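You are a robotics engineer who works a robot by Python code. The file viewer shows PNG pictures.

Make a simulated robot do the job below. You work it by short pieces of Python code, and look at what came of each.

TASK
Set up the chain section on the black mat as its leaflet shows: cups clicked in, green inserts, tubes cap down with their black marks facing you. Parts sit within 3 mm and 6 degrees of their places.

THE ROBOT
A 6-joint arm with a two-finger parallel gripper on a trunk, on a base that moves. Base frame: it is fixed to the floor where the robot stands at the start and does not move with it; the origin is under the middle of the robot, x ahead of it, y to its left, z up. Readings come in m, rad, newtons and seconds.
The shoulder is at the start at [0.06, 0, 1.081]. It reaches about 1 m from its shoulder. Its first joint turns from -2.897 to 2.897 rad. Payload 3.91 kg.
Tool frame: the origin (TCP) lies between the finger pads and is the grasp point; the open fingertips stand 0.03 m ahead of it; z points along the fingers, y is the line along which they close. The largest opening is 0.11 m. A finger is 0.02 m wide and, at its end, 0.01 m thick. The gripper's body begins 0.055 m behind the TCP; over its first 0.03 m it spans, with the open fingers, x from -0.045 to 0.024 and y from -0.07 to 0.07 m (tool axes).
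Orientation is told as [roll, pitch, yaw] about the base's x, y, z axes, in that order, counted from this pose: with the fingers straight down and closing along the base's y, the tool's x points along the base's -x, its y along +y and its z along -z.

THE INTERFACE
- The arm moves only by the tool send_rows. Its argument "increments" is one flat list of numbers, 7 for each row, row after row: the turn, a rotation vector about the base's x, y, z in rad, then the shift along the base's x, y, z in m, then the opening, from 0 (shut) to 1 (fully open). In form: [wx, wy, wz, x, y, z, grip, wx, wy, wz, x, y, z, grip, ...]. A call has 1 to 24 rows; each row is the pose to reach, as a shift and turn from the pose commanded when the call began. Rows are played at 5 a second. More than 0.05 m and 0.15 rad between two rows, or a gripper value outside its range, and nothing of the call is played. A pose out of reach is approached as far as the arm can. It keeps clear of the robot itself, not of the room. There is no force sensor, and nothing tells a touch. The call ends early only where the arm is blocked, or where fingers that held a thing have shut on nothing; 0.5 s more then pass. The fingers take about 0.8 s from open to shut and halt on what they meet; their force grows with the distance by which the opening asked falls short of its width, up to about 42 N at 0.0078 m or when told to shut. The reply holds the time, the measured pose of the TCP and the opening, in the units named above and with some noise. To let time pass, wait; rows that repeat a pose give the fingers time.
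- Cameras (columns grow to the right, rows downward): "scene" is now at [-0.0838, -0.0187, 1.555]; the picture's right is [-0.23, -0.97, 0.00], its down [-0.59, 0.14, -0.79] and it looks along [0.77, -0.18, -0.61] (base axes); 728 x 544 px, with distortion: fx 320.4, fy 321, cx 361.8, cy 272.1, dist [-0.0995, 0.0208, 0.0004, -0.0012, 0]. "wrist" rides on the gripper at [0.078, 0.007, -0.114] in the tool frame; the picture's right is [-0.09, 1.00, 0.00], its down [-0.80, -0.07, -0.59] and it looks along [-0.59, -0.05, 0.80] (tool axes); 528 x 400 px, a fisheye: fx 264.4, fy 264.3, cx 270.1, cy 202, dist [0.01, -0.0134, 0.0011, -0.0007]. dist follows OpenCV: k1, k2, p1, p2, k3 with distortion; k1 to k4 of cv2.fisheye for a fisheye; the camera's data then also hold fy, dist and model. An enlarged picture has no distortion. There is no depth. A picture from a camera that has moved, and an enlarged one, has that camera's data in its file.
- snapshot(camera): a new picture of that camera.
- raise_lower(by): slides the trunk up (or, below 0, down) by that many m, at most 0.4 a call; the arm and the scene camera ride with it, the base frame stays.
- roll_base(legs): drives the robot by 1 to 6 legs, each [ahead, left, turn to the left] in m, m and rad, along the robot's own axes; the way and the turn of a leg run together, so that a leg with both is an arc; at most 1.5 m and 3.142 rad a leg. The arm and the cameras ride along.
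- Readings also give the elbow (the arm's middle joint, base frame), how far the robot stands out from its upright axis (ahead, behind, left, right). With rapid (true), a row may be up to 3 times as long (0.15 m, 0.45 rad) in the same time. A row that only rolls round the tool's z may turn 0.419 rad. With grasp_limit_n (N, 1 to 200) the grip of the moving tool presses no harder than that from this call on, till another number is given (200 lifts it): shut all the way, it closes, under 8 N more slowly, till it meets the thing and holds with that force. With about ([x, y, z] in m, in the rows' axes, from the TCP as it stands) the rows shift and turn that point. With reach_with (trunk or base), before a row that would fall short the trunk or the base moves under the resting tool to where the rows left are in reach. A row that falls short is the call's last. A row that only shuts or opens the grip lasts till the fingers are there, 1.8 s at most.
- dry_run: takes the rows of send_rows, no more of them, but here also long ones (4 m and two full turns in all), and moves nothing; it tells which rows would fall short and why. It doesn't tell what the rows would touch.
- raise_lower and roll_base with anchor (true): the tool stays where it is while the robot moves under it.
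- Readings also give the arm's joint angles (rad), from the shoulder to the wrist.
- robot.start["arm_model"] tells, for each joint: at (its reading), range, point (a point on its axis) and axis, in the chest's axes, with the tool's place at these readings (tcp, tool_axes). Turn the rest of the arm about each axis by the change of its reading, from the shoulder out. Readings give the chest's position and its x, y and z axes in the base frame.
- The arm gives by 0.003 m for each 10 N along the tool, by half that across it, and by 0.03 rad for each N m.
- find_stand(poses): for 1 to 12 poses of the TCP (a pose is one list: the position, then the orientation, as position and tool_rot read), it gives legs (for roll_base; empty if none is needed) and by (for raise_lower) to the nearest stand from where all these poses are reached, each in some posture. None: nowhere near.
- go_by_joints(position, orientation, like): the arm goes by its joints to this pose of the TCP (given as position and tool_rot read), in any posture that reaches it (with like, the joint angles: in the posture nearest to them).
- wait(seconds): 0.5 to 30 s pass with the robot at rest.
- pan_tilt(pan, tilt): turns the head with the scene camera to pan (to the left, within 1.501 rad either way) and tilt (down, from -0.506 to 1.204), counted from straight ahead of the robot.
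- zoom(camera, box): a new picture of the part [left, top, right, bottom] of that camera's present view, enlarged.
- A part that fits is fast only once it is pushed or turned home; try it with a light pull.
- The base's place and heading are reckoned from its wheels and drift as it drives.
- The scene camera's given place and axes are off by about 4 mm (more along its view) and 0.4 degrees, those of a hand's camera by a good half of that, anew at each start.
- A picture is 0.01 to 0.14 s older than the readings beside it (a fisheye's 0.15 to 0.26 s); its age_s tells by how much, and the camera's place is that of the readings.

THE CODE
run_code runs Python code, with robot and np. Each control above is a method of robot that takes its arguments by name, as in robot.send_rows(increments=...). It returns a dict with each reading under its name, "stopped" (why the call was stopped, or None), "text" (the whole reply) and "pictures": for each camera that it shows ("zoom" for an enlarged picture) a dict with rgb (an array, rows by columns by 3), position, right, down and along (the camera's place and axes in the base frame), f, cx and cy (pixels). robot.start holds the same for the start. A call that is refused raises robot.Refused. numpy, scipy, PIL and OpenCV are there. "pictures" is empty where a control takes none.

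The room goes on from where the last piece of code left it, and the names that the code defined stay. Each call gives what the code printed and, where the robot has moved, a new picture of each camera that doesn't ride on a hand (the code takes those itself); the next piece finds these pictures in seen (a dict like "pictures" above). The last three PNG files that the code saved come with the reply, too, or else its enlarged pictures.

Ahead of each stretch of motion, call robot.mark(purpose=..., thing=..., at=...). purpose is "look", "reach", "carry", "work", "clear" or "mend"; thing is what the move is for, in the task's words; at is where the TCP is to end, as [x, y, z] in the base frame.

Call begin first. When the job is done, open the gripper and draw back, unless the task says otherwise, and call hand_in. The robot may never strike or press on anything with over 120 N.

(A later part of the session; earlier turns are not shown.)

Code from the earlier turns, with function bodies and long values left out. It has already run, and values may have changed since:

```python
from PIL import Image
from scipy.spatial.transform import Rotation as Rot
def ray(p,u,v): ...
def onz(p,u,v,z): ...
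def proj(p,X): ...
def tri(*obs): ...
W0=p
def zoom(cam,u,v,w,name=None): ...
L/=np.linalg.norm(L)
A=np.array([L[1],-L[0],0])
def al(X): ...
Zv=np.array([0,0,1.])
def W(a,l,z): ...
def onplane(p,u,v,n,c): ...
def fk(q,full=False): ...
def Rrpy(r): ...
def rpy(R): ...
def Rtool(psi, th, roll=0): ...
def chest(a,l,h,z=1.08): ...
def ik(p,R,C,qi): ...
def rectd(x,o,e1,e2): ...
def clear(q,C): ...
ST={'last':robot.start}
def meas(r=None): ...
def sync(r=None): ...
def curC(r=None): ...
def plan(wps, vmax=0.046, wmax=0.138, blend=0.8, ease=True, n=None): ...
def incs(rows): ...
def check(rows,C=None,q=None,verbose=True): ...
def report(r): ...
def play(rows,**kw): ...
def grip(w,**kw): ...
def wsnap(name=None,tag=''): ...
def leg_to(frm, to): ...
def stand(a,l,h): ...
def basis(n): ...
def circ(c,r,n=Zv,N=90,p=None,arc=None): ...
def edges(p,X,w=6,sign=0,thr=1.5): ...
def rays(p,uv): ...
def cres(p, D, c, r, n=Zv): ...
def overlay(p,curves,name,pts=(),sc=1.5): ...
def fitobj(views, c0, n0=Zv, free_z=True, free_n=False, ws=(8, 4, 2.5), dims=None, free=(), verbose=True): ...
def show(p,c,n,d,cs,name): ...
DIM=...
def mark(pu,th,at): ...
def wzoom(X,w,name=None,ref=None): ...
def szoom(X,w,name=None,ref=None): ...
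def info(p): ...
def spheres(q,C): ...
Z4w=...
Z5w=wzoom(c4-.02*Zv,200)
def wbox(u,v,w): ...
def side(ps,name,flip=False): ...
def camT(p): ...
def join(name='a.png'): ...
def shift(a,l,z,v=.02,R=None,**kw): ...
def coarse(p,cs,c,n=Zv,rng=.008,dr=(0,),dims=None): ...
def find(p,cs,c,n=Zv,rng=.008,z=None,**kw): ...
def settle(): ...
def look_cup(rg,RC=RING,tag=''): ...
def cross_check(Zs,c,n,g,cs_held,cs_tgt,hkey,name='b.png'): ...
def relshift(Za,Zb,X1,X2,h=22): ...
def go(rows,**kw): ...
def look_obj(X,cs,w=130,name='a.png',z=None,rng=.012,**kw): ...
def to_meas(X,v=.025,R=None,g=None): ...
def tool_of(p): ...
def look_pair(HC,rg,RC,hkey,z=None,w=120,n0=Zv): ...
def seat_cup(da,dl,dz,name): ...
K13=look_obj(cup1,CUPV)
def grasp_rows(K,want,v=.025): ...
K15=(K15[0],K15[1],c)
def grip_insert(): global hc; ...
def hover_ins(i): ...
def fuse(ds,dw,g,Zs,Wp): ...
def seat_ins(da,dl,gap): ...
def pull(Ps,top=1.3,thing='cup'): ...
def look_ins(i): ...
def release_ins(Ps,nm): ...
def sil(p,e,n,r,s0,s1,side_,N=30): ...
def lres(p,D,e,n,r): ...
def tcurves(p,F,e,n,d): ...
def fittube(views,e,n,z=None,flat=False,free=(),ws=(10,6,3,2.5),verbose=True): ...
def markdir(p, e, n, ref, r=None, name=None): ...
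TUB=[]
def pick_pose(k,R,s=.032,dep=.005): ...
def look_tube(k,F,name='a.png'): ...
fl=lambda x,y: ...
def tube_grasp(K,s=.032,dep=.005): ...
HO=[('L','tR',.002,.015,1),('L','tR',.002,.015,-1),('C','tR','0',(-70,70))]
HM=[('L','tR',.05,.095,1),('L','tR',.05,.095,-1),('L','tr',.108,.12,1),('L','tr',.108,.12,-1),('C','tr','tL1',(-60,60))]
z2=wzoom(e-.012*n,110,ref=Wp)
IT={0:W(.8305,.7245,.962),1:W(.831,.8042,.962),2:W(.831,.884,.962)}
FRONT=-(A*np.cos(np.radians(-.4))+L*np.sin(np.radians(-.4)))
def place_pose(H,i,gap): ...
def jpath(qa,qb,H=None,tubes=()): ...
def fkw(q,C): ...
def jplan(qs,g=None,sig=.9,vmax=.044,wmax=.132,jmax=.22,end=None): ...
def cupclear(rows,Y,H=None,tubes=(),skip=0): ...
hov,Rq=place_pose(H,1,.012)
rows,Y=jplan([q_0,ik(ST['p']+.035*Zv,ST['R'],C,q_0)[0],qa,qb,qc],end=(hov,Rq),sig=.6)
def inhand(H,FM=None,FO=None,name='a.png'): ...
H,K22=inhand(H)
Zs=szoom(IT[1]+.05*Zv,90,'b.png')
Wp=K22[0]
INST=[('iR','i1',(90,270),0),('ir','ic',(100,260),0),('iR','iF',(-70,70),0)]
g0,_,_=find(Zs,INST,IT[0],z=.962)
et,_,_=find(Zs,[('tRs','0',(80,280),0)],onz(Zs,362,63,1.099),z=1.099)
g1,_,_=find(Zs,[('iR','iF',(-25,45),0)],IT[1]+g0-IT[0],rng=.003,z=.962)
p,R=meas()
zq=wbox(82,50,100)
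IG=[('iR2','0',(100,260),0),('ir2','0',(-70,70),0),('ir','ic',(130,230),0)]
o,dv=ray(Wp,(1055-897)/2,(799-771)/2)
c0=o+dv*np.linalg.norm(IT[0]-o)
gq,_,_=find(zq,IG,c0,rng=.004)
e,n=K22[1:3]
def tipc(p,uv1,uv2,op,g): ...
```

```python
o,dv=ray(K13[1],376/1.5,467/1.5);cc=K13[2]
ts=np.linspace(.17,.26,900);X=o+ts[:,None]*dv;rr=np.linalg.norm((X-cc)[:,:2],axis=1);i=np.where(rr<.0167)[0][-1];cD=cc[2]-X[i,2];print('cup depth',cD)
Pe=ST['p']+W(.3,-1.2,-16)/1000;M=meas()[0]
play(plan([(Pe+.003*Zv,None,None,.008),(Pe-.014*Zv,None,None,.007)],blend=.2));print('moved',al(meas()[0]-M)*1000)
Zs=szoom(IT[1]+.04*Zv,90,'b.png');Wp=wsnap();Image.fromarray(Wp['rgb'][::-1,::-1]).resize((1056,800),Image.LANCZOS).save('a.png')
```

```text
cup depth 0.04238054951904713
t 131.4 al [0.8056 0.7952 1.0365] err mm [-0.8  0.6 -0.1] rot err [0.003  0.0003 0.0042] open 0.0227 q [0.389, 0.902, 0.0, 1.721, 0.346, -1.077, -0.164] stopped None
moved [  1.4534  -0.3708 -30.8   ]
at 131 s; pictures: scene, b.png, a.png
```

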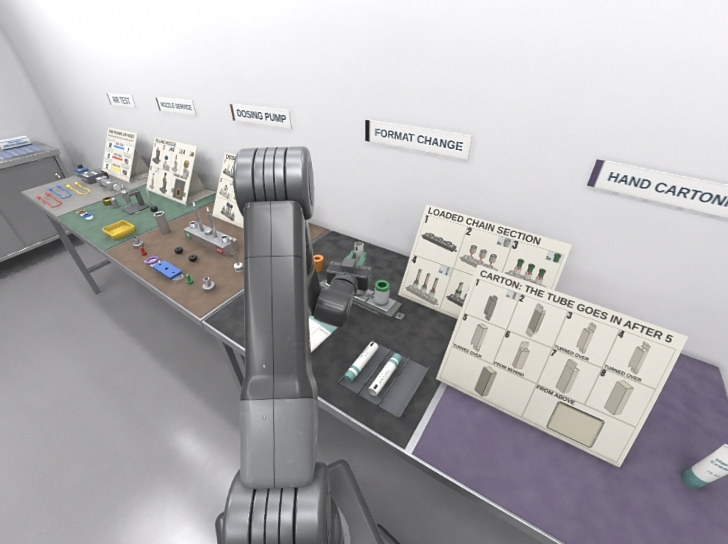

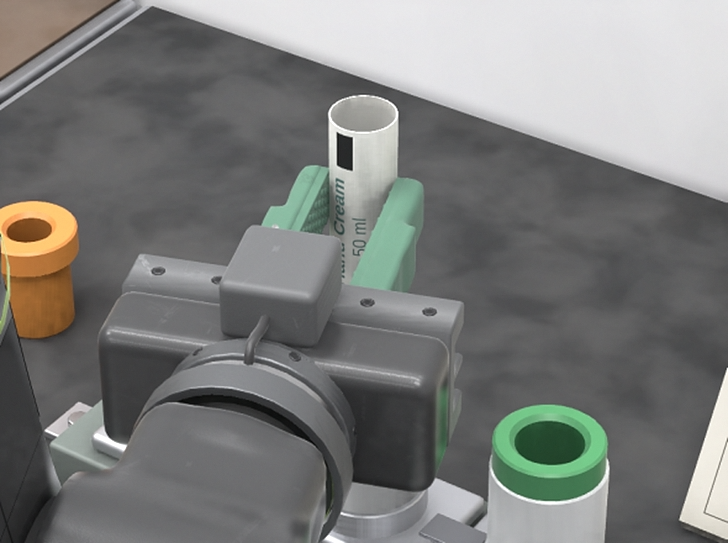

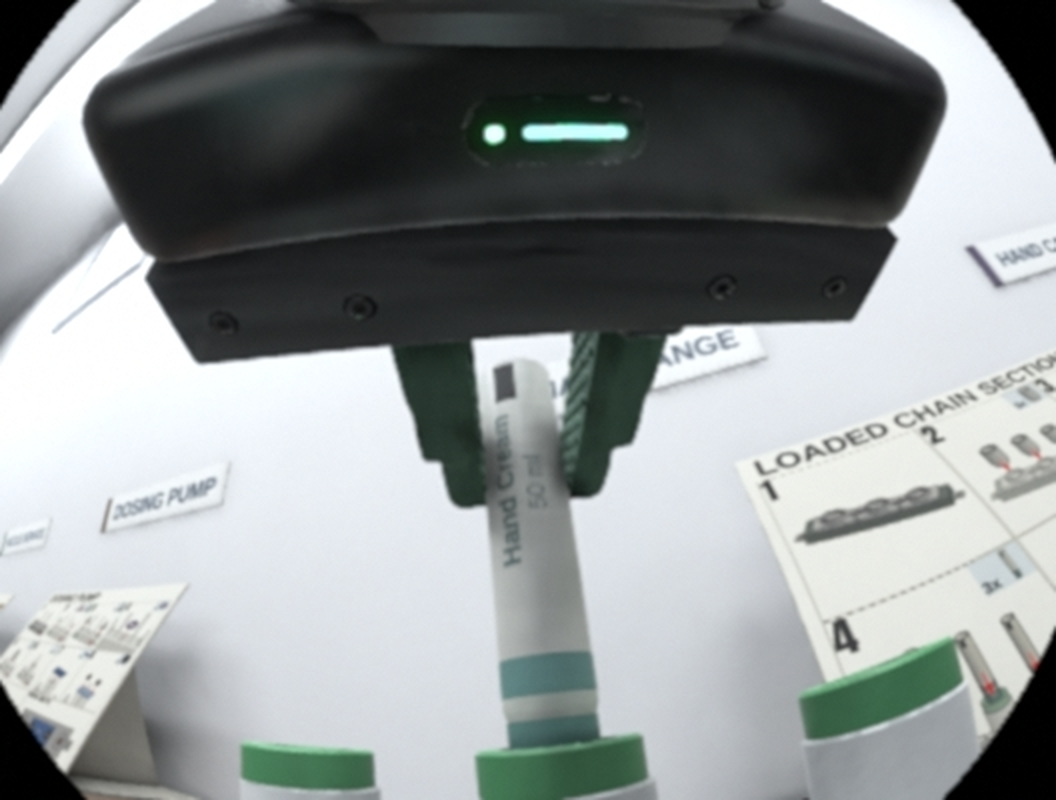

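```python
def wview(name='a.png'):
    Wp=wsnap();Image.fromarray(Wp['rgb'][::-1,::-1]).resize((1056,800),Image.LANCZOS).save(name);return Wp
play(plan([(Pe-.05*Zv,None,None,.009),(Pe-.0555*Zv,None,None,.004)],blend=.3));print('moved',al(meas()[0]-M)*1000)
Zs=szoom(IT[1]+.03*Zv,90,'b.png');wview();
```

```text
t 132.9 al [0.8062 0.7947 0.9949] err mm [-0.2  0.  -0.2] rot err [ 0.0028 -0.0022  0.0022] open 0.0227 q [0.389, 1.005, 0.0, 1.703, 0.332, -1.161, -0.133] stopped None
moved [  2.0328  -0.9314 -72.4   ]
at 133 s; pictures: scene, b.png, a.png
```

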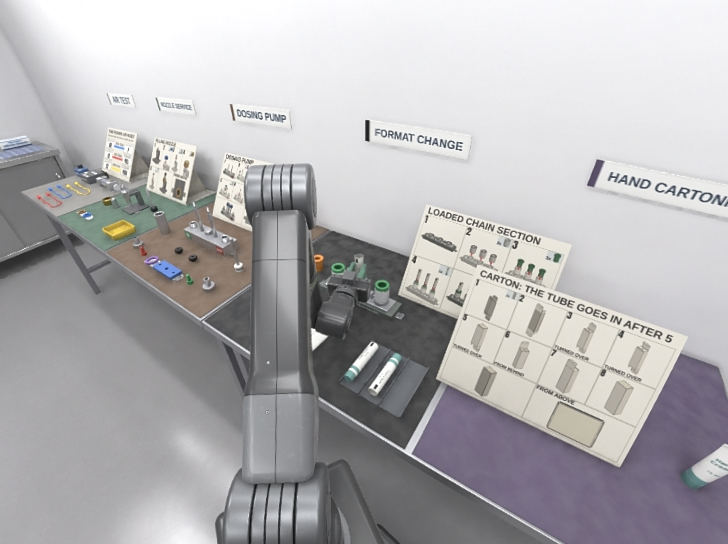

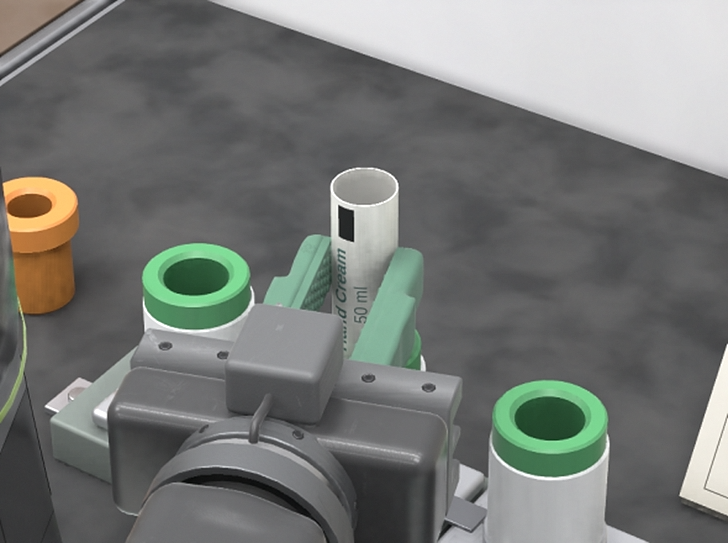

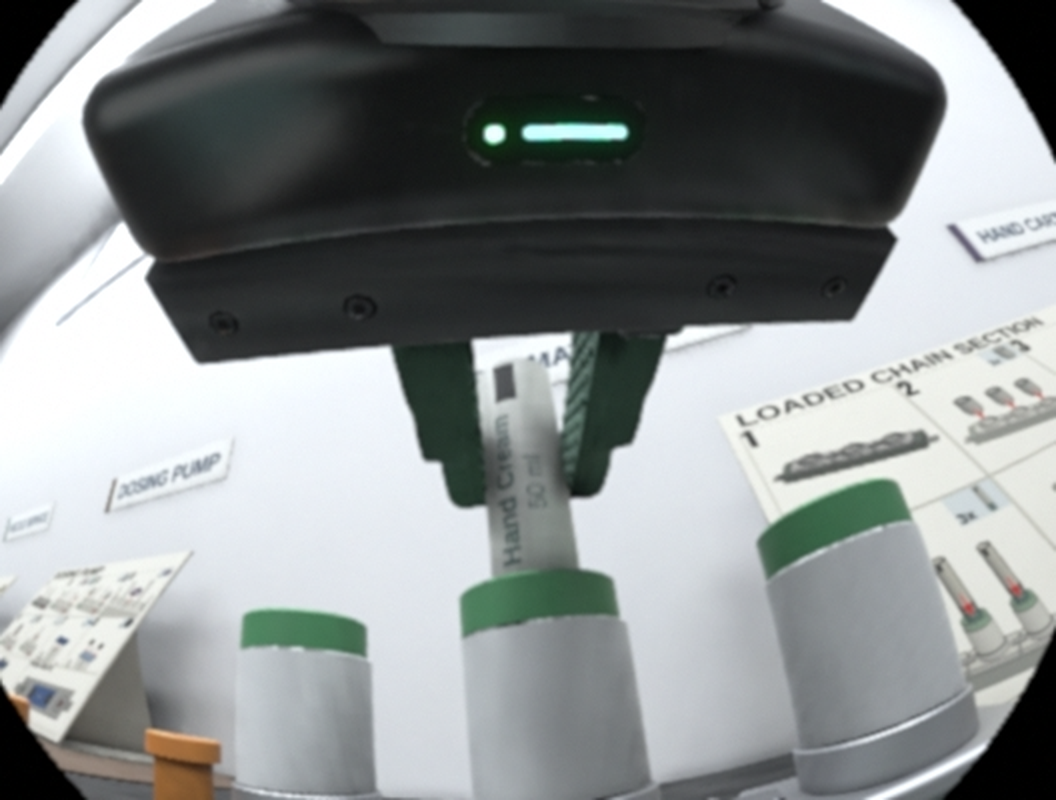

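```python
M2=meas()[0];za=wbox(268,205,70)
play([(Pe-.058*Zv,ST['R'],0)]);print('moved',al(meas()[0]-M2)*1000)
Zs=szoom(IT[1]+.03*Zv,70,'b.png')
def scene_tube(Zs,i,z=1.031):
    e,_,_=find(Zs,[('tRs','0',(80,280),-1)],IT[i]*[1,1,0]+z*Zv,rng=.01,z=z);m,md=markdir(Zs,e,Zv,FRONT,r=.0123);return e,m
scene_tube(Zs,1);
```

```text
t 133.3 al [0.8058 0.7944 0.9946] err mm [-0.7 -0.2  2. ] rot err [ 0.0004 -0.0086  0.0032] open 0.0227 q [0.389, 1.011, 0.0, 1.703, 0.33, -1.171, -0.129] stopped None
moved [-0.4523 -0.2355 -0.3   ]
fit al [0.8277 0.8021 1.031 ] n [0. 0. 1.] {} med res 0.23 [50]
mark from -16.1 to 16.0, centre -0.1 deg
at 133 s; pictures: scene, b.png
```

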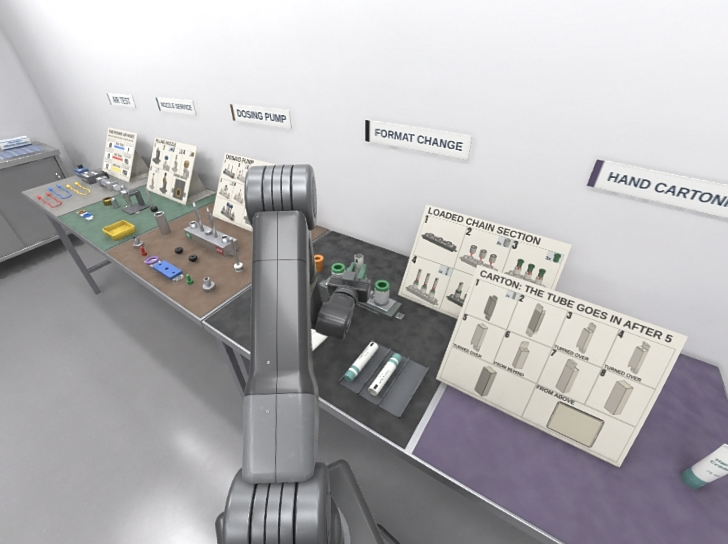

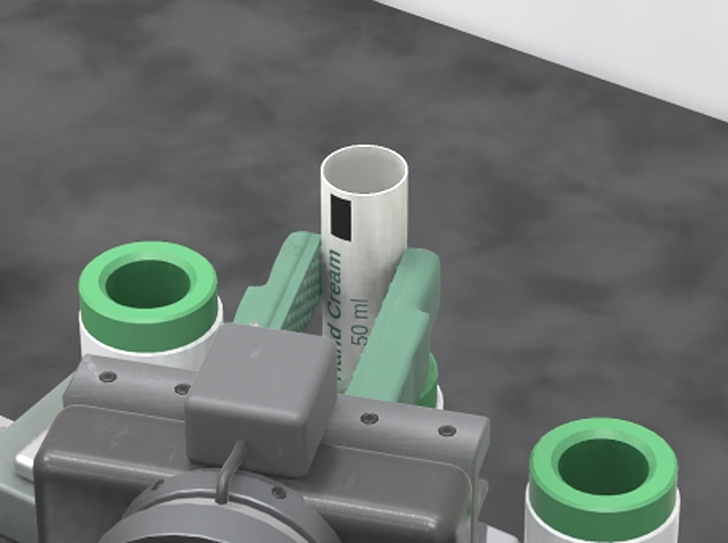

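```python
TS={1:(Pe-.0555*Zv,ST['R'].copy(),H)}
def release_tube(Ps,nm):
    mark('clear','tube in the %s insert'%nm,Ps-.04*ST['R'][:,2]+.02*Zv)
    play([(Ps,ST['R'],0),(Ps,ST['R'],.04/.11)])
release_tube(TS[1][0],'middle')
Zs=szoom(IT[1]+.03*Zv,70,'b.png');scene_tube(Zs,1)
C=curC();Rg=Rtool(-.4,0);pk=pick_pose(2,Rg)+W(.003,0,0);pre=pk+.04*Zv
q_0=ik(ST['p'],ST['R'],C,ST['last']['joint angles'])[0]
qa=ik(ST['p']-.05*ST['R'][:,2]+.035*Zv,ST['R'],C,q_0)[0]
qc=ik(pre,Rg,C,[.6,.6,0,1.7,0,.8,.4])[0];qb=ik(pre+.05*Zv,Rtool(0,4),C,qc)[0]
rows,Y=jplan([q_0,qa,qb,qc],end=(pre,Rg),sig=.6);cupclear(rows,Y,None,tubes=(1,))
print(robot.dry_run(increments=incs(rows))['text'])
```

```text
t 134.2 al [0.8059 0.7942 0.9947] err mm [-0.6 -0.5 -0.4] rot err [-0.      0.0004  0.0032] open 0.0402 q [0.389, 1.007, 0.0, 1.705, 0.33, -1.161, -0.133] stopped None
fit al [0.828  0.8026 1.031 ] n [0. 0. 1.] {} med res 0.1 [50]
mark from -16.7 to 15.8, centre -0.4 deg
[0.79  0.79  1.008] [ 0.38  0.96  0.    1.75  0.35 -1.17 -0.14] cups 0.014 low 0.895
[0.764 0.782 1.022] [ 0.36  0.88  0.    1.84  0.35 -1.1  -0.11] cups 0.035 low 0.917
[0.764 0.784 1.012] [ 0.38  0.84  0.    1.84  0.32 -0.95 -0.06] cups 0.032 low 0.923
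[0.764 0.785 1.001] [ 0.39  0.82  0.    1.84  0.29 -0.8  -0.01] cups 0.032 low 0.928
[0.761 0.784 0.991] [ 0.41  0.79  0.    1.83  0.25 -0.64  0.04] cups 0.03 low 0.936
[0.755 0.78  0.983] [ 0.42  0.76  0.    1.82  0.22 -0.49  0.09] cups 0.032 low 0.945
[0.748 0.774 0.976] [ 0.44  0.73  0.    1.81  0.19 -0.33  0.14] cups 0.037 low 0.948
[0.738 0.764 0.971] [ 0.46  0.7   0.    1.8   0.16 -0.17  0.19] cups 0.044 low 0.941
[0.726 0.752 0.968] [ 0.47  0.68  0.    1.8   0.12 -0.01  0.24] cups 0.056 low 0.937
[0.713 0.737 0.968] [0.49 0.65 0.   1.79 0.09 0.15 0.29] cups 0.072 low 0.936
[0.699 0.72  0.971] [0.51 0.62 0.   1.78 0.06 0.31 0.34] cups 0.092 low 0.938
[0.684 0.701 0.976] [0.52 0.59 0.   1.77 0.02 0.46 0.39] cups 0.114 low 0.943
[0.668 0.681 0.984] [ 0.54  0.57  0.    1.77 -0.01  0.61  0.44] cups 0.131 low 0.952
[0.654 0.662 0.983] [ 0.56  0.57  0.    1.76 -0.03  0.74  0.48] cups 0.143 low 0.952
[0.651 0.657 0.96 ] [ 0.57  0.63  0.    1.75 -0.01  0.75  0.47] cups 0.128 low 0.93
[0.65  0.656 0.947] [ 0.57  0.66  0.    1.74 -0.    0.74  0.46] cups 0.122 low 0.917
{'lf1': (0.121, 'grip'), 'lf2': (0.187, 'grip'), 'wall': (0.369, 'grip'), 'cream': (0.627, 'grip'), 'table': (0.027, 'cam')}
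every row is in reach
at 134 s; pictures: scene, b.png
```

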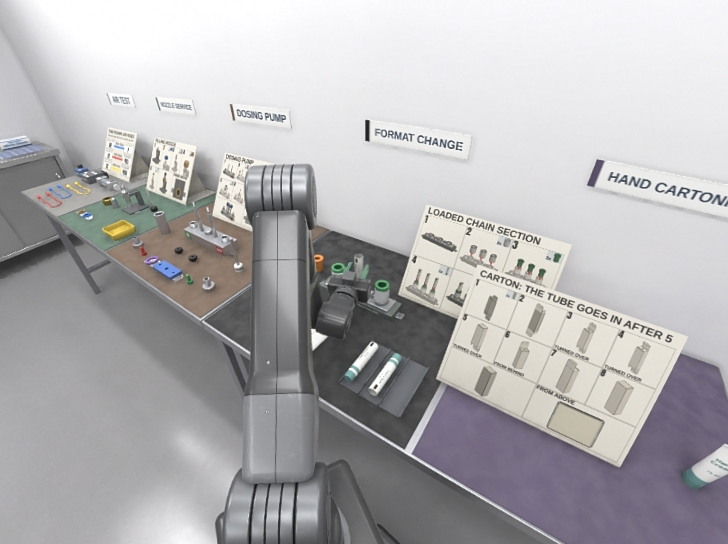

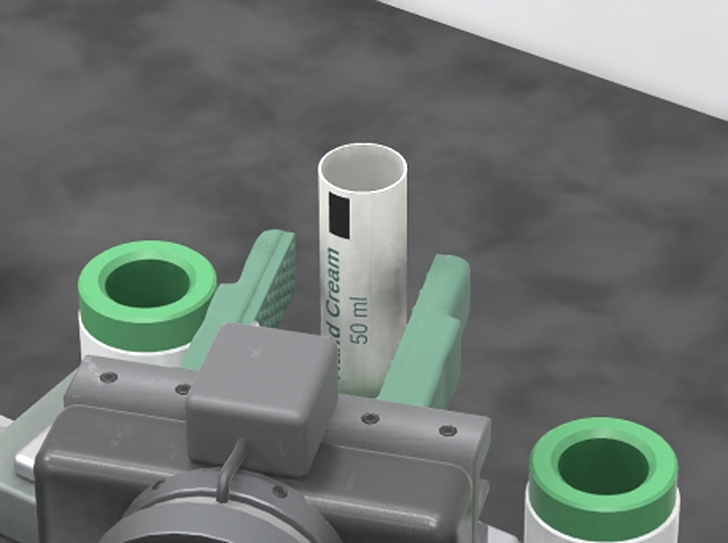

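```python
mark('reach','tube on the left of the tray',pk)
play(rows);settle()
def look_tube(k,FM,FO,name='a.png'):
    e,n=TUB[k][:2];Wp=wsnap();z1=wzoom(e-.085*n,150,ref=Wp);z2=wzoom(e-.015*n,100,ref=Wp);pt,Rt=tool_of(Wp)
    z0=wzoom(e-.06*n,240,ref=Wp)
    e,n,d=fittube([(z0,FM+FO)],e-.0025*Rt[:,1]+.001*Zv+.001*A,n,flat=True,ws=(14,10,6,3))
    e,n,d=fittube([(z1,FM),(z2,FO)],e,n,flat=True,ws=(6,3,2.5));m,md=markdir(z2,e,n,Zv)
    overlay(z0,tcurves(z0,FM+FO,e,n,d),'t1.png');overlay(z2,tcurves(z2,FO,e,n,d)+[np.array([e-.008*n+d['tR']*md])],'t2.png');join(name)
    return Wp,z1,z2,e,n,md
K23=look_tube(2,HM,HO)
```

```text
t 138.0 al [0.6482 0.6577 0.9479] err mm [-1.5  1.3  0.9] rot err [-0.002  -0.0009  0.0045] open 0.0402 q [0.567, 0.654, 0.0, 1.749, -0.003, 0.738, 0.459] stopped None
t 138.5 al [0.6483 0.658  0.948 ] err mm [-1.4  1.6  1. ] rot err [-0.002  -0.0009  0.0045] open 0.0402 q [0.567, 0.654, 0.0, 1.747, -0.003, 0.738, 0.459] stopped None
tube end [0.6801 0.6532 0.8826] axis [ 1.     -0.0049 -0.0002] {} res 0.57 [30, 30, 30, 30, 30, 30, 30, 30]
tube end [0.6801 0.6532 0.8822] axis [ 1.     -0.0045 -0.0004] {} res 0.98 [30, 30, 30, 30, 30, 30, 30, 30]
mark from -28.1 to 4.5, centre -11.8 deg
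at 138 s; pictures: scene, a.png
```

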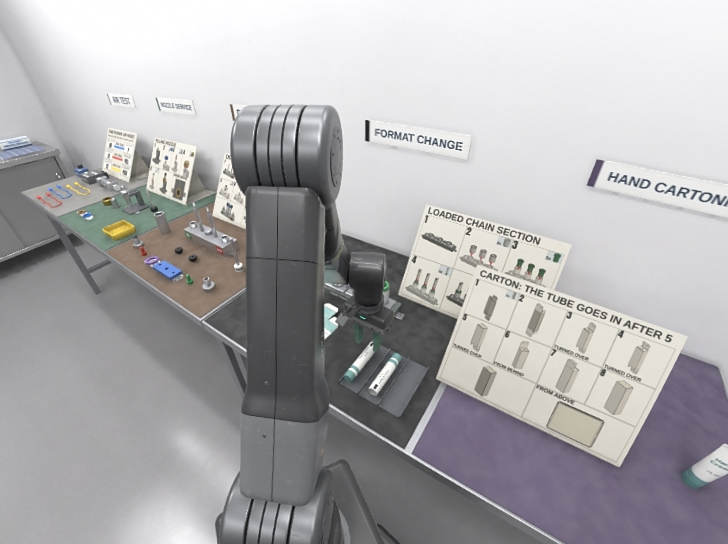

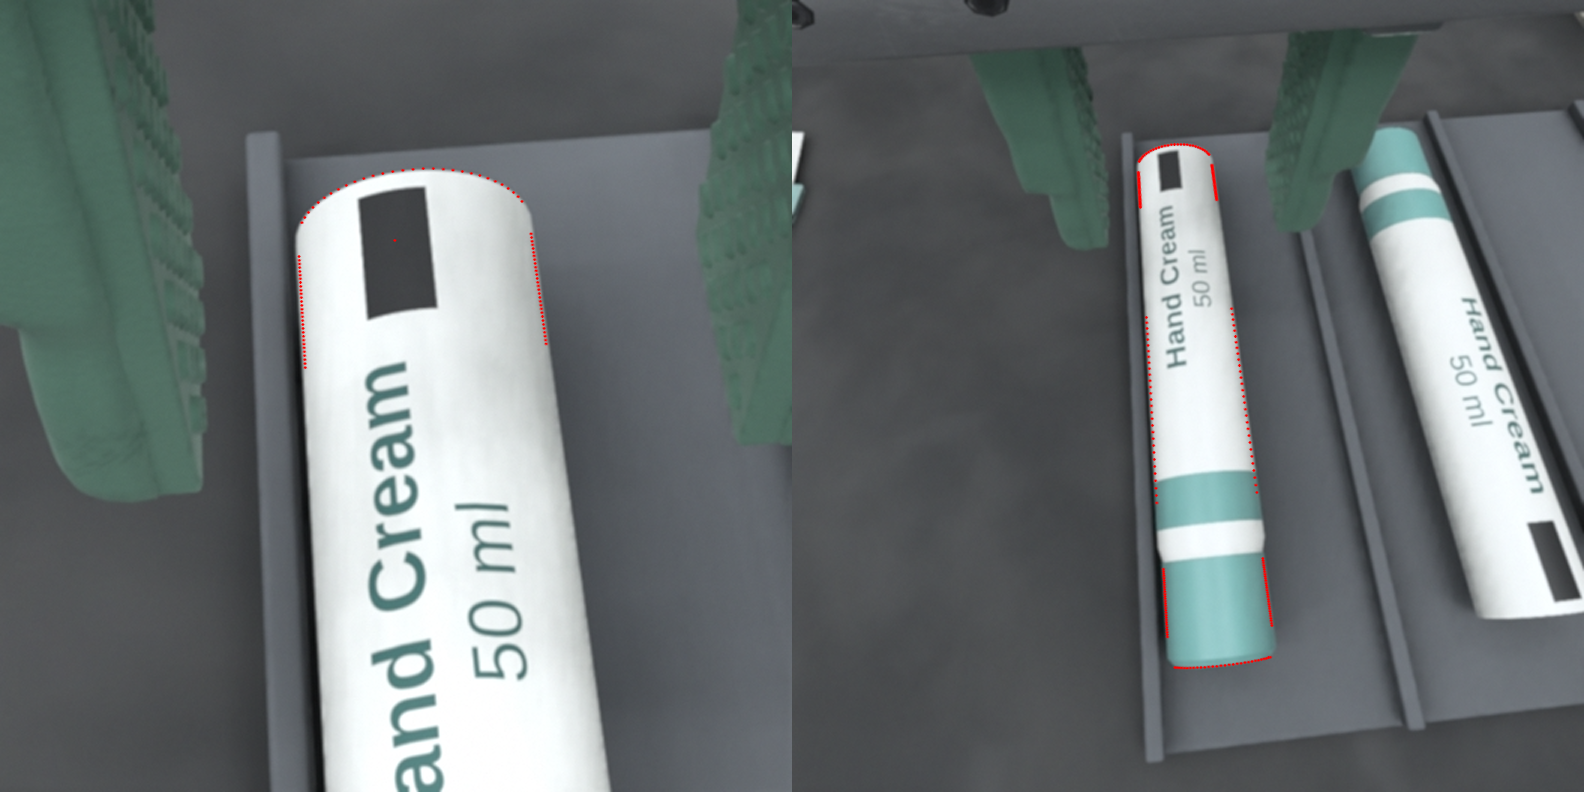

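```python
pk=tube_grasp(K23,dep=.004);print(al(pk));pk[2]=max(pk[2],.9065)
go(plan([(pk,None,None,.02)]));r=grip(0)
def inhand0(K,FM,FO):
    e,n,md=K[3:6];Wp=wsnap();pt,Rt=tool_of(Wp)
    z0=wzoom(e-.06*n,270,ref=Wp);z1=wzoom(e-.088*n,170,ref=Wp);z2=wzoom(e-.012*n,110,ref=Wp)
    e,n,d=fittube([(z0,FM+FO)],e,n,flat=True,ws=(12,8,4),verbose=False)
    e,n,d=fittube([(z1,FM),(z2,FO)],e,n,flat=True,ws=(6,3,2.5));m,md=markdir(z2,e,n,Zv)
    overlay(z0,tcurves(z0,FM+FO,e,n,d),'t1.png');overlay(z2,tcurves(z2,FO,e,n,d)+[np.array([e-.008*n+d['tR']*md])],'t2.png');join()
    H=(Rt.T@(e-pt),Rt.T@n,Rt.T@md);print('in tool',*H);return H
H=inhand0(K23,HM,HO)
H1=(np.array([-0.0321,-0.0022,0.0262]),np.array([-0.9999,0.0024,-0.0013]))
TOP1=TS[1][0]+TS[1][1]@(H1[0]+[0,.0022,0]);print('seated top (commanded)',al(TOP1))
```

```text
[0.6497 0.6573 0.9071]
4 rows {'lf1': (0.113, 'grip'), 'lf2': (0.232, 'grip'), 'wall': (0.43, 'wrist'), 'cream': (0.628, 'grip'), 'table': (0.091, 'grip')} q end [ 0.57  0.74  0.    1.75 -0.    0.64  0.46] max dq [0.   0.03 0.   0.01 0.   0.04 0.  ]
t 139.5 al [0.6488 0.6576 0.9069] err mm [-0.9  0.4 -0.2] rot err [-0.0008  0.0006  0.0045] open 0.0402 q [0.567, 0.742, 0.0, 1.761, -0.003, 0.637, 0.461] stopped None
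t 141.0 al [0.6487 0.6563 0.9079] err mm [-1.  -1.   0.8] rot err [0.     0.     0.0045] open 0.0233 q [0.567, 0.74, 0.0, 1.759, 0.0, 0.641, 0.457] stopped None
tube end [0.68   0.6538 0.8846] axis [ 1.     -0.008   0.0002] {} res 0.19 [30, 30, 30, 30, 30, 30, 30, 30]
mark from -30.9 to 1.1, centre -14.9 deg
in tool [-0.032  -0.0024  0.0238] [-1.     -0.0058 -0.002 ] [ 0.0004  0.259  -0.9659]
seated top (commanded) [0.8313 0.803  1.0272]
at 141 s; pictures: scene, a.png
```

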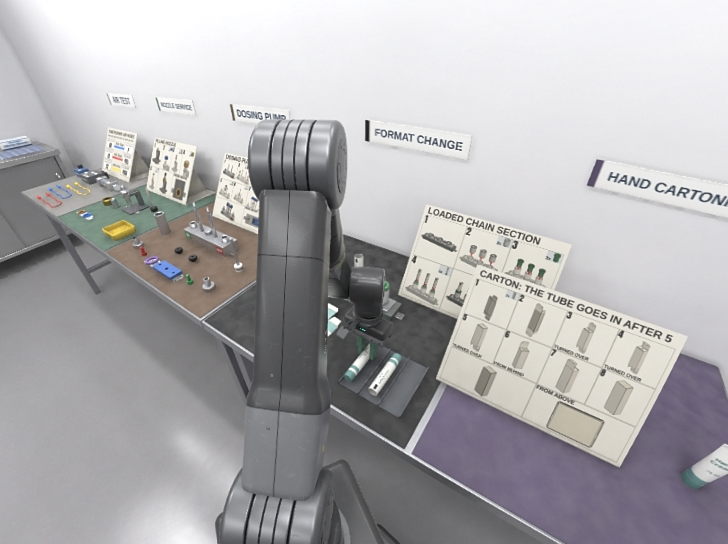

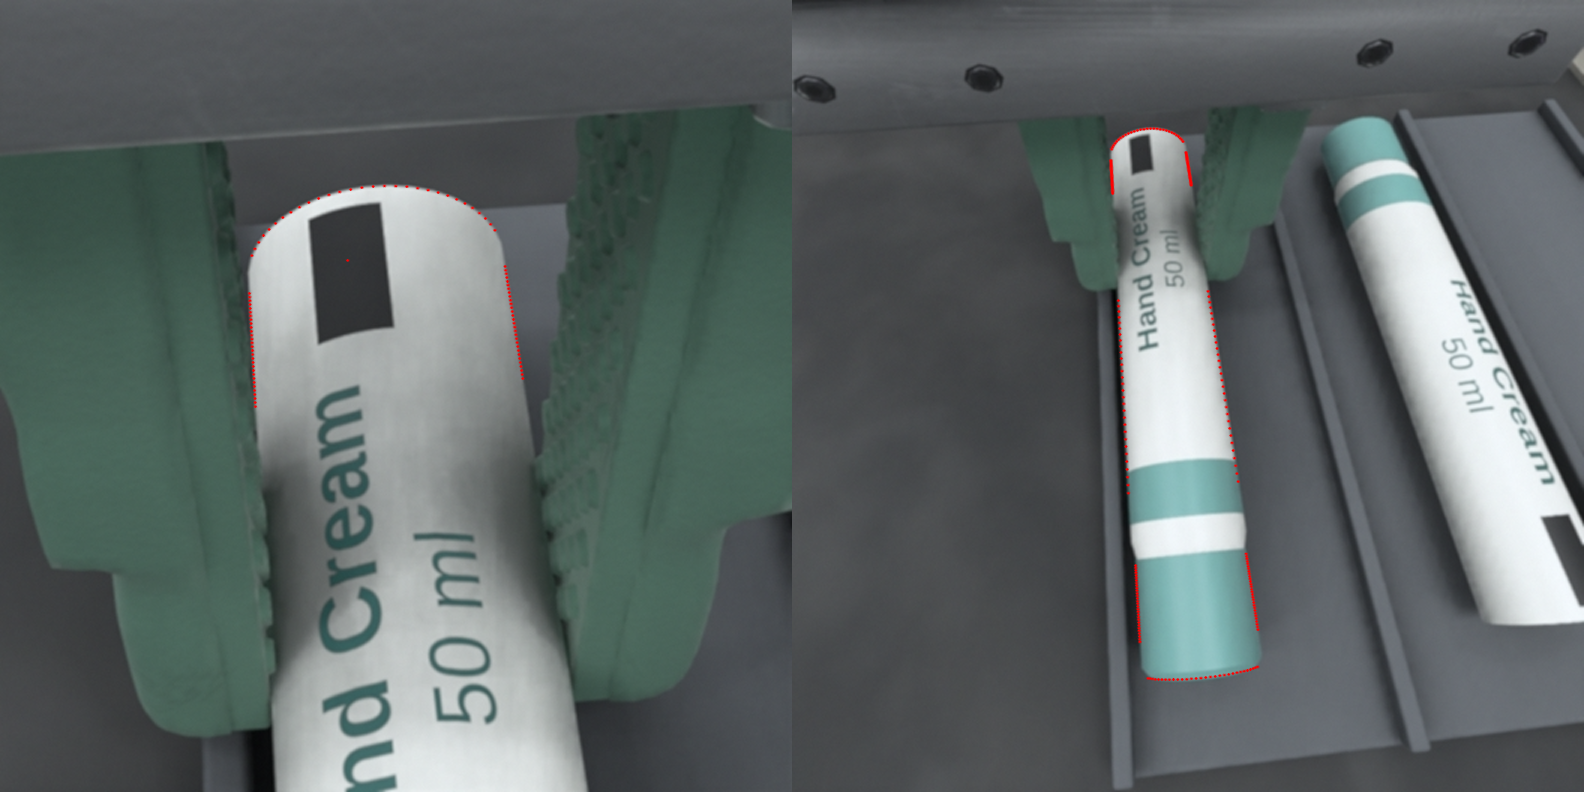

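```python
TOP={1:TOP1,0:TOP1+W(-.0005,-.0797,0),2:TOP1+W(.0005,.0797,0)}
def place_pose(H,i,gap):
    e,n,md=H;R=np.c_[Zv,FRONT,np.cross(Zv,FRONT)]@np.c_[n,md,np.cross(n,md)].T;R=Rot.from_matrix(R).as_matrix()
    return TOP[i]+(gap+.0555)*Zv-R@(e+[0,.0022,0]),R
C=curC();hov,Rq=place_pose(H,0,.010)
q_0=ik(ST['p'],ST['R'],C,ST['last']['joint angles'])[0]
qa=ik(ST['p']+W(-.005,0,.15),Rtool(2,12),C,q_0)[0]
qb=ik(hov+W(-.018,-.005,.055),Rq,C,[.5,.7,0,1.8,.3,-1,-.2])[0];qc=ik(hov,Rq,C,qb)[0]
rows,Y=jplan([q_0,ik(ST['p']+.035*Zv,ST['R'],C,q_0)[0],qa,qb,qc],end=(hov,Rq),sig=.6);cupclear(rows,Y,H,tubes=(1,))
print(robot.dry_run(increments=incs(rows))['text'])
```

```text
[0.65  0.658 0.929] [ 0.57  0.7   0.    1.75 -0.01  0.69  0.47] cups 0.116 low 0.891
[0.651 0.659 0.972] [ 0.55  0.59  0.    1.76 -0.04  0.74  0.49] cups 0.127 low 0.931
[0.65  0.659 1.015] [ 0.54  0.49  0.    1.78 -0.09  0.76  0.52] cups 0.13 low 0.968
[0.653 0.666 1.048] [ 0.52  0.4   0.    1.8  -0.11  0.71  0.52] cups 0.136 low 0.993
[0.669 0.683 1.048] [ 0.52  0.41  0.    1.81 -0.08  0.57  0.47] cups 0.117 low 0.985
[0.687 0.7   1.045] [ 0.52  0.44  0.    1.81 -0.04  0.42  0.4 ] cups 0.1 low 0.975
[0.705 0.715 1.045] [ 0.51  0.46  0.    1.82 -0.    0.26  0.34] cups 0.09 low 0.968
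[0.722 0.726 1.048] [0.51 0.49 0.   1.83 0.04 0.1  0.27] cups 0.074 low 0.965
[0.738 0.735 1.053] [ 0.51  0.51  0.    1.83  0.08 -0.05  0.2 ] cups 0.06 low 0.965
[0.753 0.739 1.061] [ 0.51  0.54  0.    1.84  0.12 -0.21  0.14] cups 0.054 low 0.968
[0.765 0.74  1.07 ] [ 0.51  0.56  0.    1.84  0.16 -0.37  0.07] cups 0.05 low 0.974
[0.775 0.737 1.081] [ 0.51  0.59  0.    1.85  0.2  -0.52  0.  ] cups 0.044 low 0.982
[0.783 0.732 1.092] [ 0.5   0.61  0.    1.85  0.24 -0.67 -0.06] cups 0.038 low 0.993
[0.788 0.724 1.103] [ 0.5   0.64  0.    1.86  0.28 -0.82 -0.12] cups 0.044 low 0.996
[0.796 0.716 1.098] [ 0.5   0.71  0.    1.85  0.31 -0.99 -0.17] cups 0.04 low 0.987
[0.804 0.717 1.073] [ 0.51  0.79  0.    1.83  0.3  -1.06 -0.16] cups 0.016 low 0.961
[0.808 0.717 1.061] [ 0.51  0.82  0.    1.82  0.29 -1.08 -0.15] cups 0.003 low 0.948
{'lf1': (0.118, 'grip'), 'lf2': (0.203, 'grip'), 'wall': (0.357, 'grip'), 'cream': (0.629, 'grip'), 'table': (0.08, 'cam')}
every row is in reach
at 141 s; pictures: scene
```

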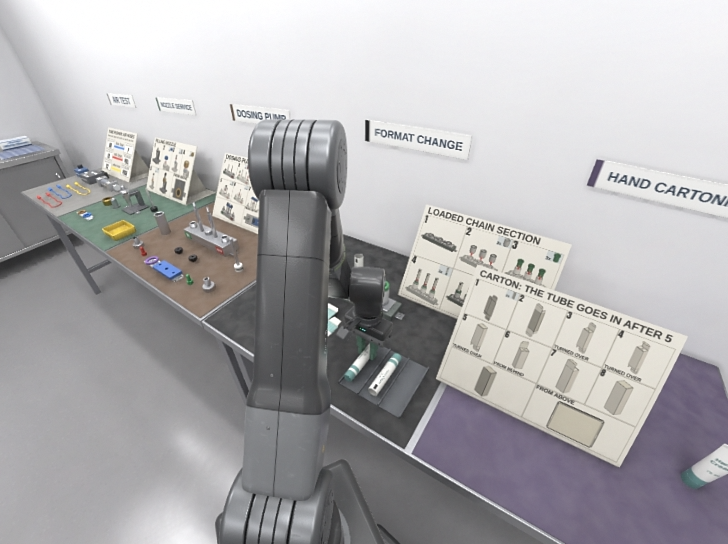

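```python
mark('carry','tube, cap down, to the right insert',hov-.0655*Zv)
play(rows);settle();H0=H
H,K24=inhand(H)
Zs=szoom(IT[0]+.06*Zv+.03*L,100,'b.png');wview('c.png')
e1,_=scene_tube(Zs,1);e0,_=scene_tube(Zs,0,1.031+.0655);print('target - top by scene',(al(e1-e0)+[-.0005,-.0797,0])*1000)
print(proj(K24[0],[IT[0],IT[1],IT[2]]))
```

```text
t 144.9 al [0.8059 0.7166 1.0615] err mm [-1.8 -0.7  0.7] rot err [-0.0039  0.0041  0.0016] open 0.0231 q [0.51, 0.817, 0.0, 1.82, 0.29, -1.082, -0.148] stopped None
t 145.4 al [0.8075 0.7177 1.0617] err mm [-0.2  0.3  0.9] rot err [-0.0025  0.004   0.0005] open 0.0231 q [0.511, 0.817, 0.0, 1.819, 0.288, -1.08, -0.147] stopped None
tube end [0.8312 0.7206 1.0933] axis [-0.0288  0.0035  0.9996] {} res 0.27 [30, 30, 30, 30, 30, 30, 30, 21]
mark from -15.3 to 16.6, centre 0.7 deg
in tool [-0.0318 -0.0021  0.0234] [-0.9995  0.0002 -0.0321] [ 0.0312  0.2479 -0.9683]
fit al [0.8281 0.8028 1.031 ] n [0. 0. 1.] {} med res 0.12 [50]
mark from -16.2 to 16.4, centre 0.1 deg
fit al [0.8285 0.7236 1.0965] n [0. 0. 1.] {} med res 0.19 [50]
mark from -15.5 to 16.0, centre 0.3 deg
target - top by scene [ -0.9309  -0.5431 -65.5   ]
[[258.0513  -7.2172]
 [391.7451   1.9811]
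 [468.0966  23.1414]]
at 145 s; pictures: scene, a.png, b.png, c.png
```

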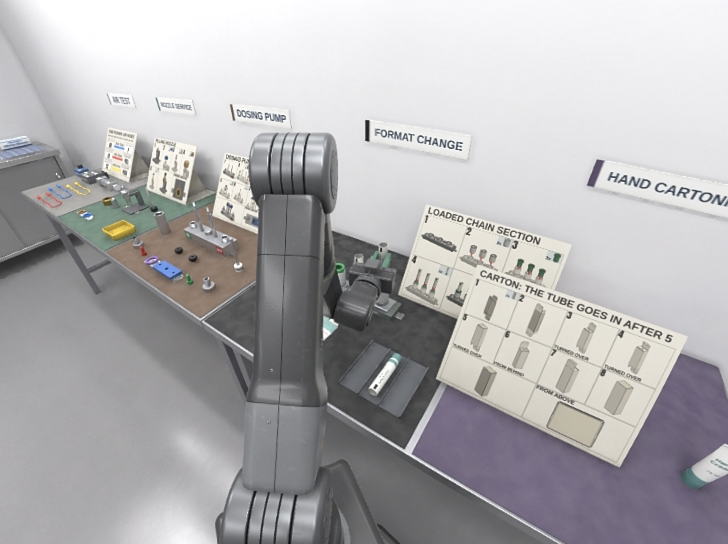

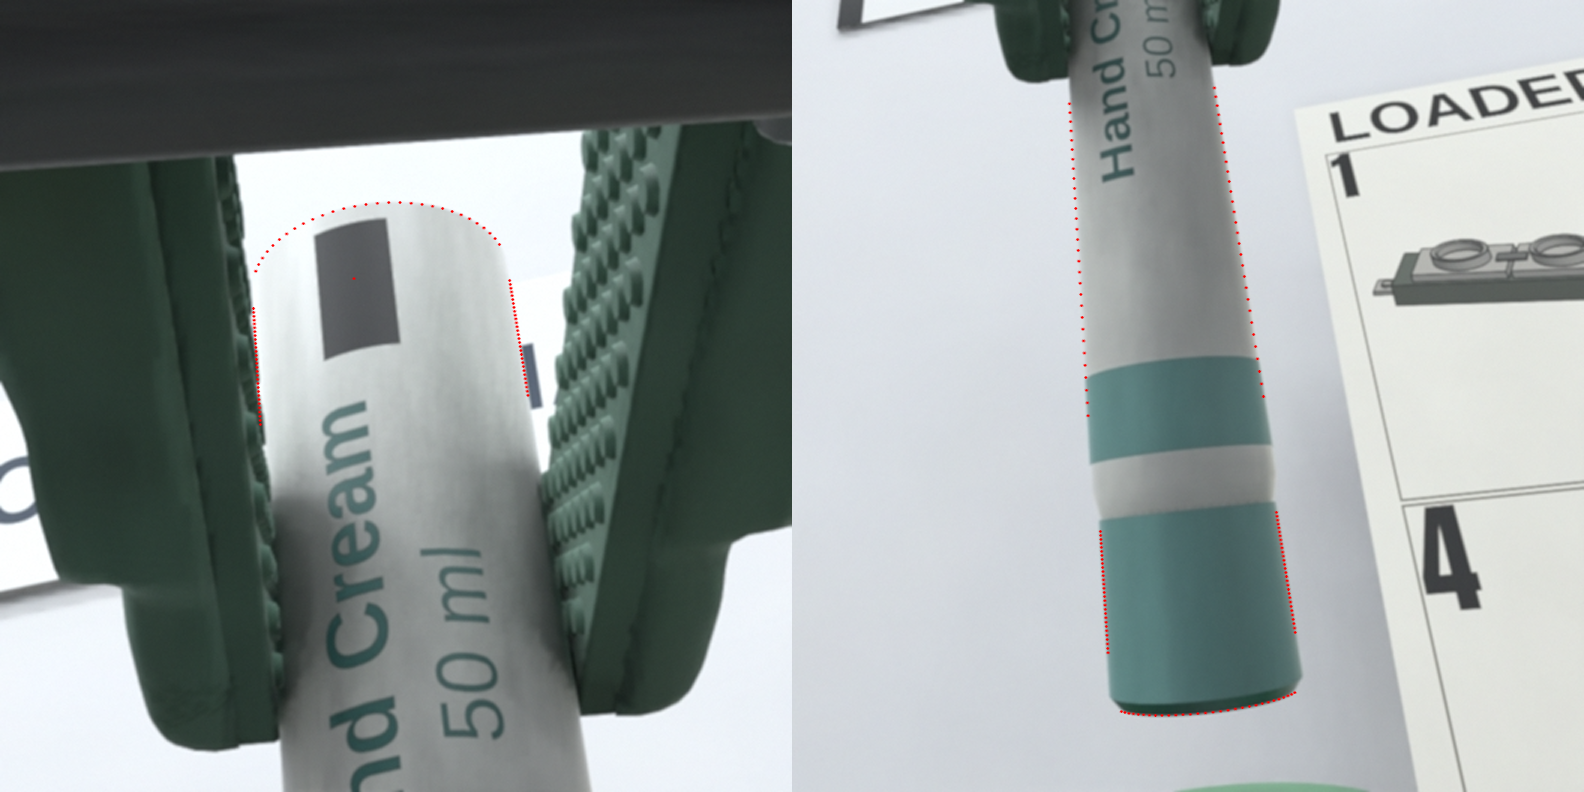

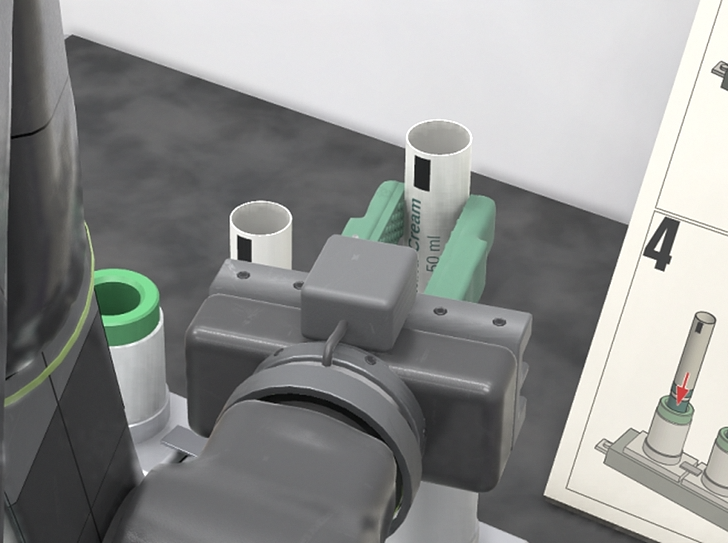

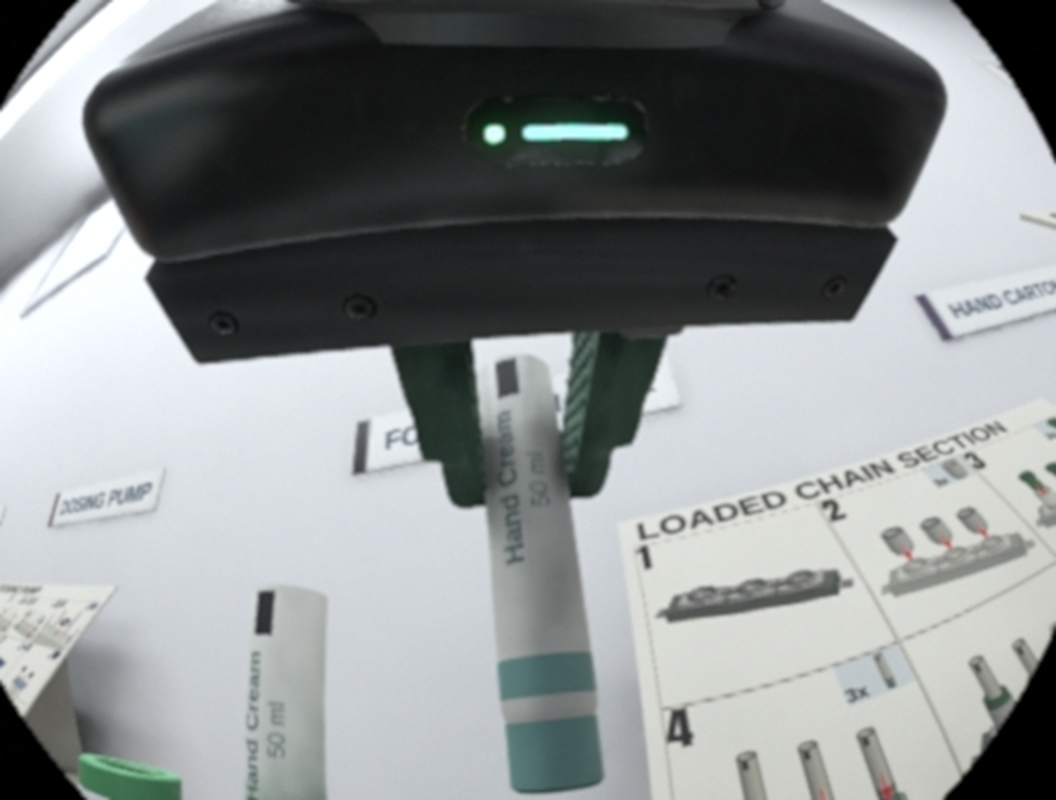

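```python
def seat_tube(da,dl,gap,extra=1.5):
    Pe=ST['p']+W(da,dl,-gap)/1000;M=meas()[0]
    play(plan([(Pe+.003*Zv,None,None,.007),(Pe-.014*Zv,None,None,.007)],blend=.2));d=al(meas()[0]-M)*1000;print('moved',d)
    return Pe,M
Pe,M=seat_tube(-1.3,-.5,10)
wview();Zs=szoom(IT[0]+.04*Zv,90,'b.png')
```

```text
t 146.8 al [0.806  0.7179 1.0361] err mm [-0.4  1.  -0.7] rot err [-0.0019  0.0032  0.0025] open 0.0231 q [0.51, 0.881, 0.0, 1.82, 0.281, -1.141, -0.127] stopped None
moved [ -1.4687   0.2302 -25.6   ]
at 147 s; pictures: scene, a.png, b.png
```

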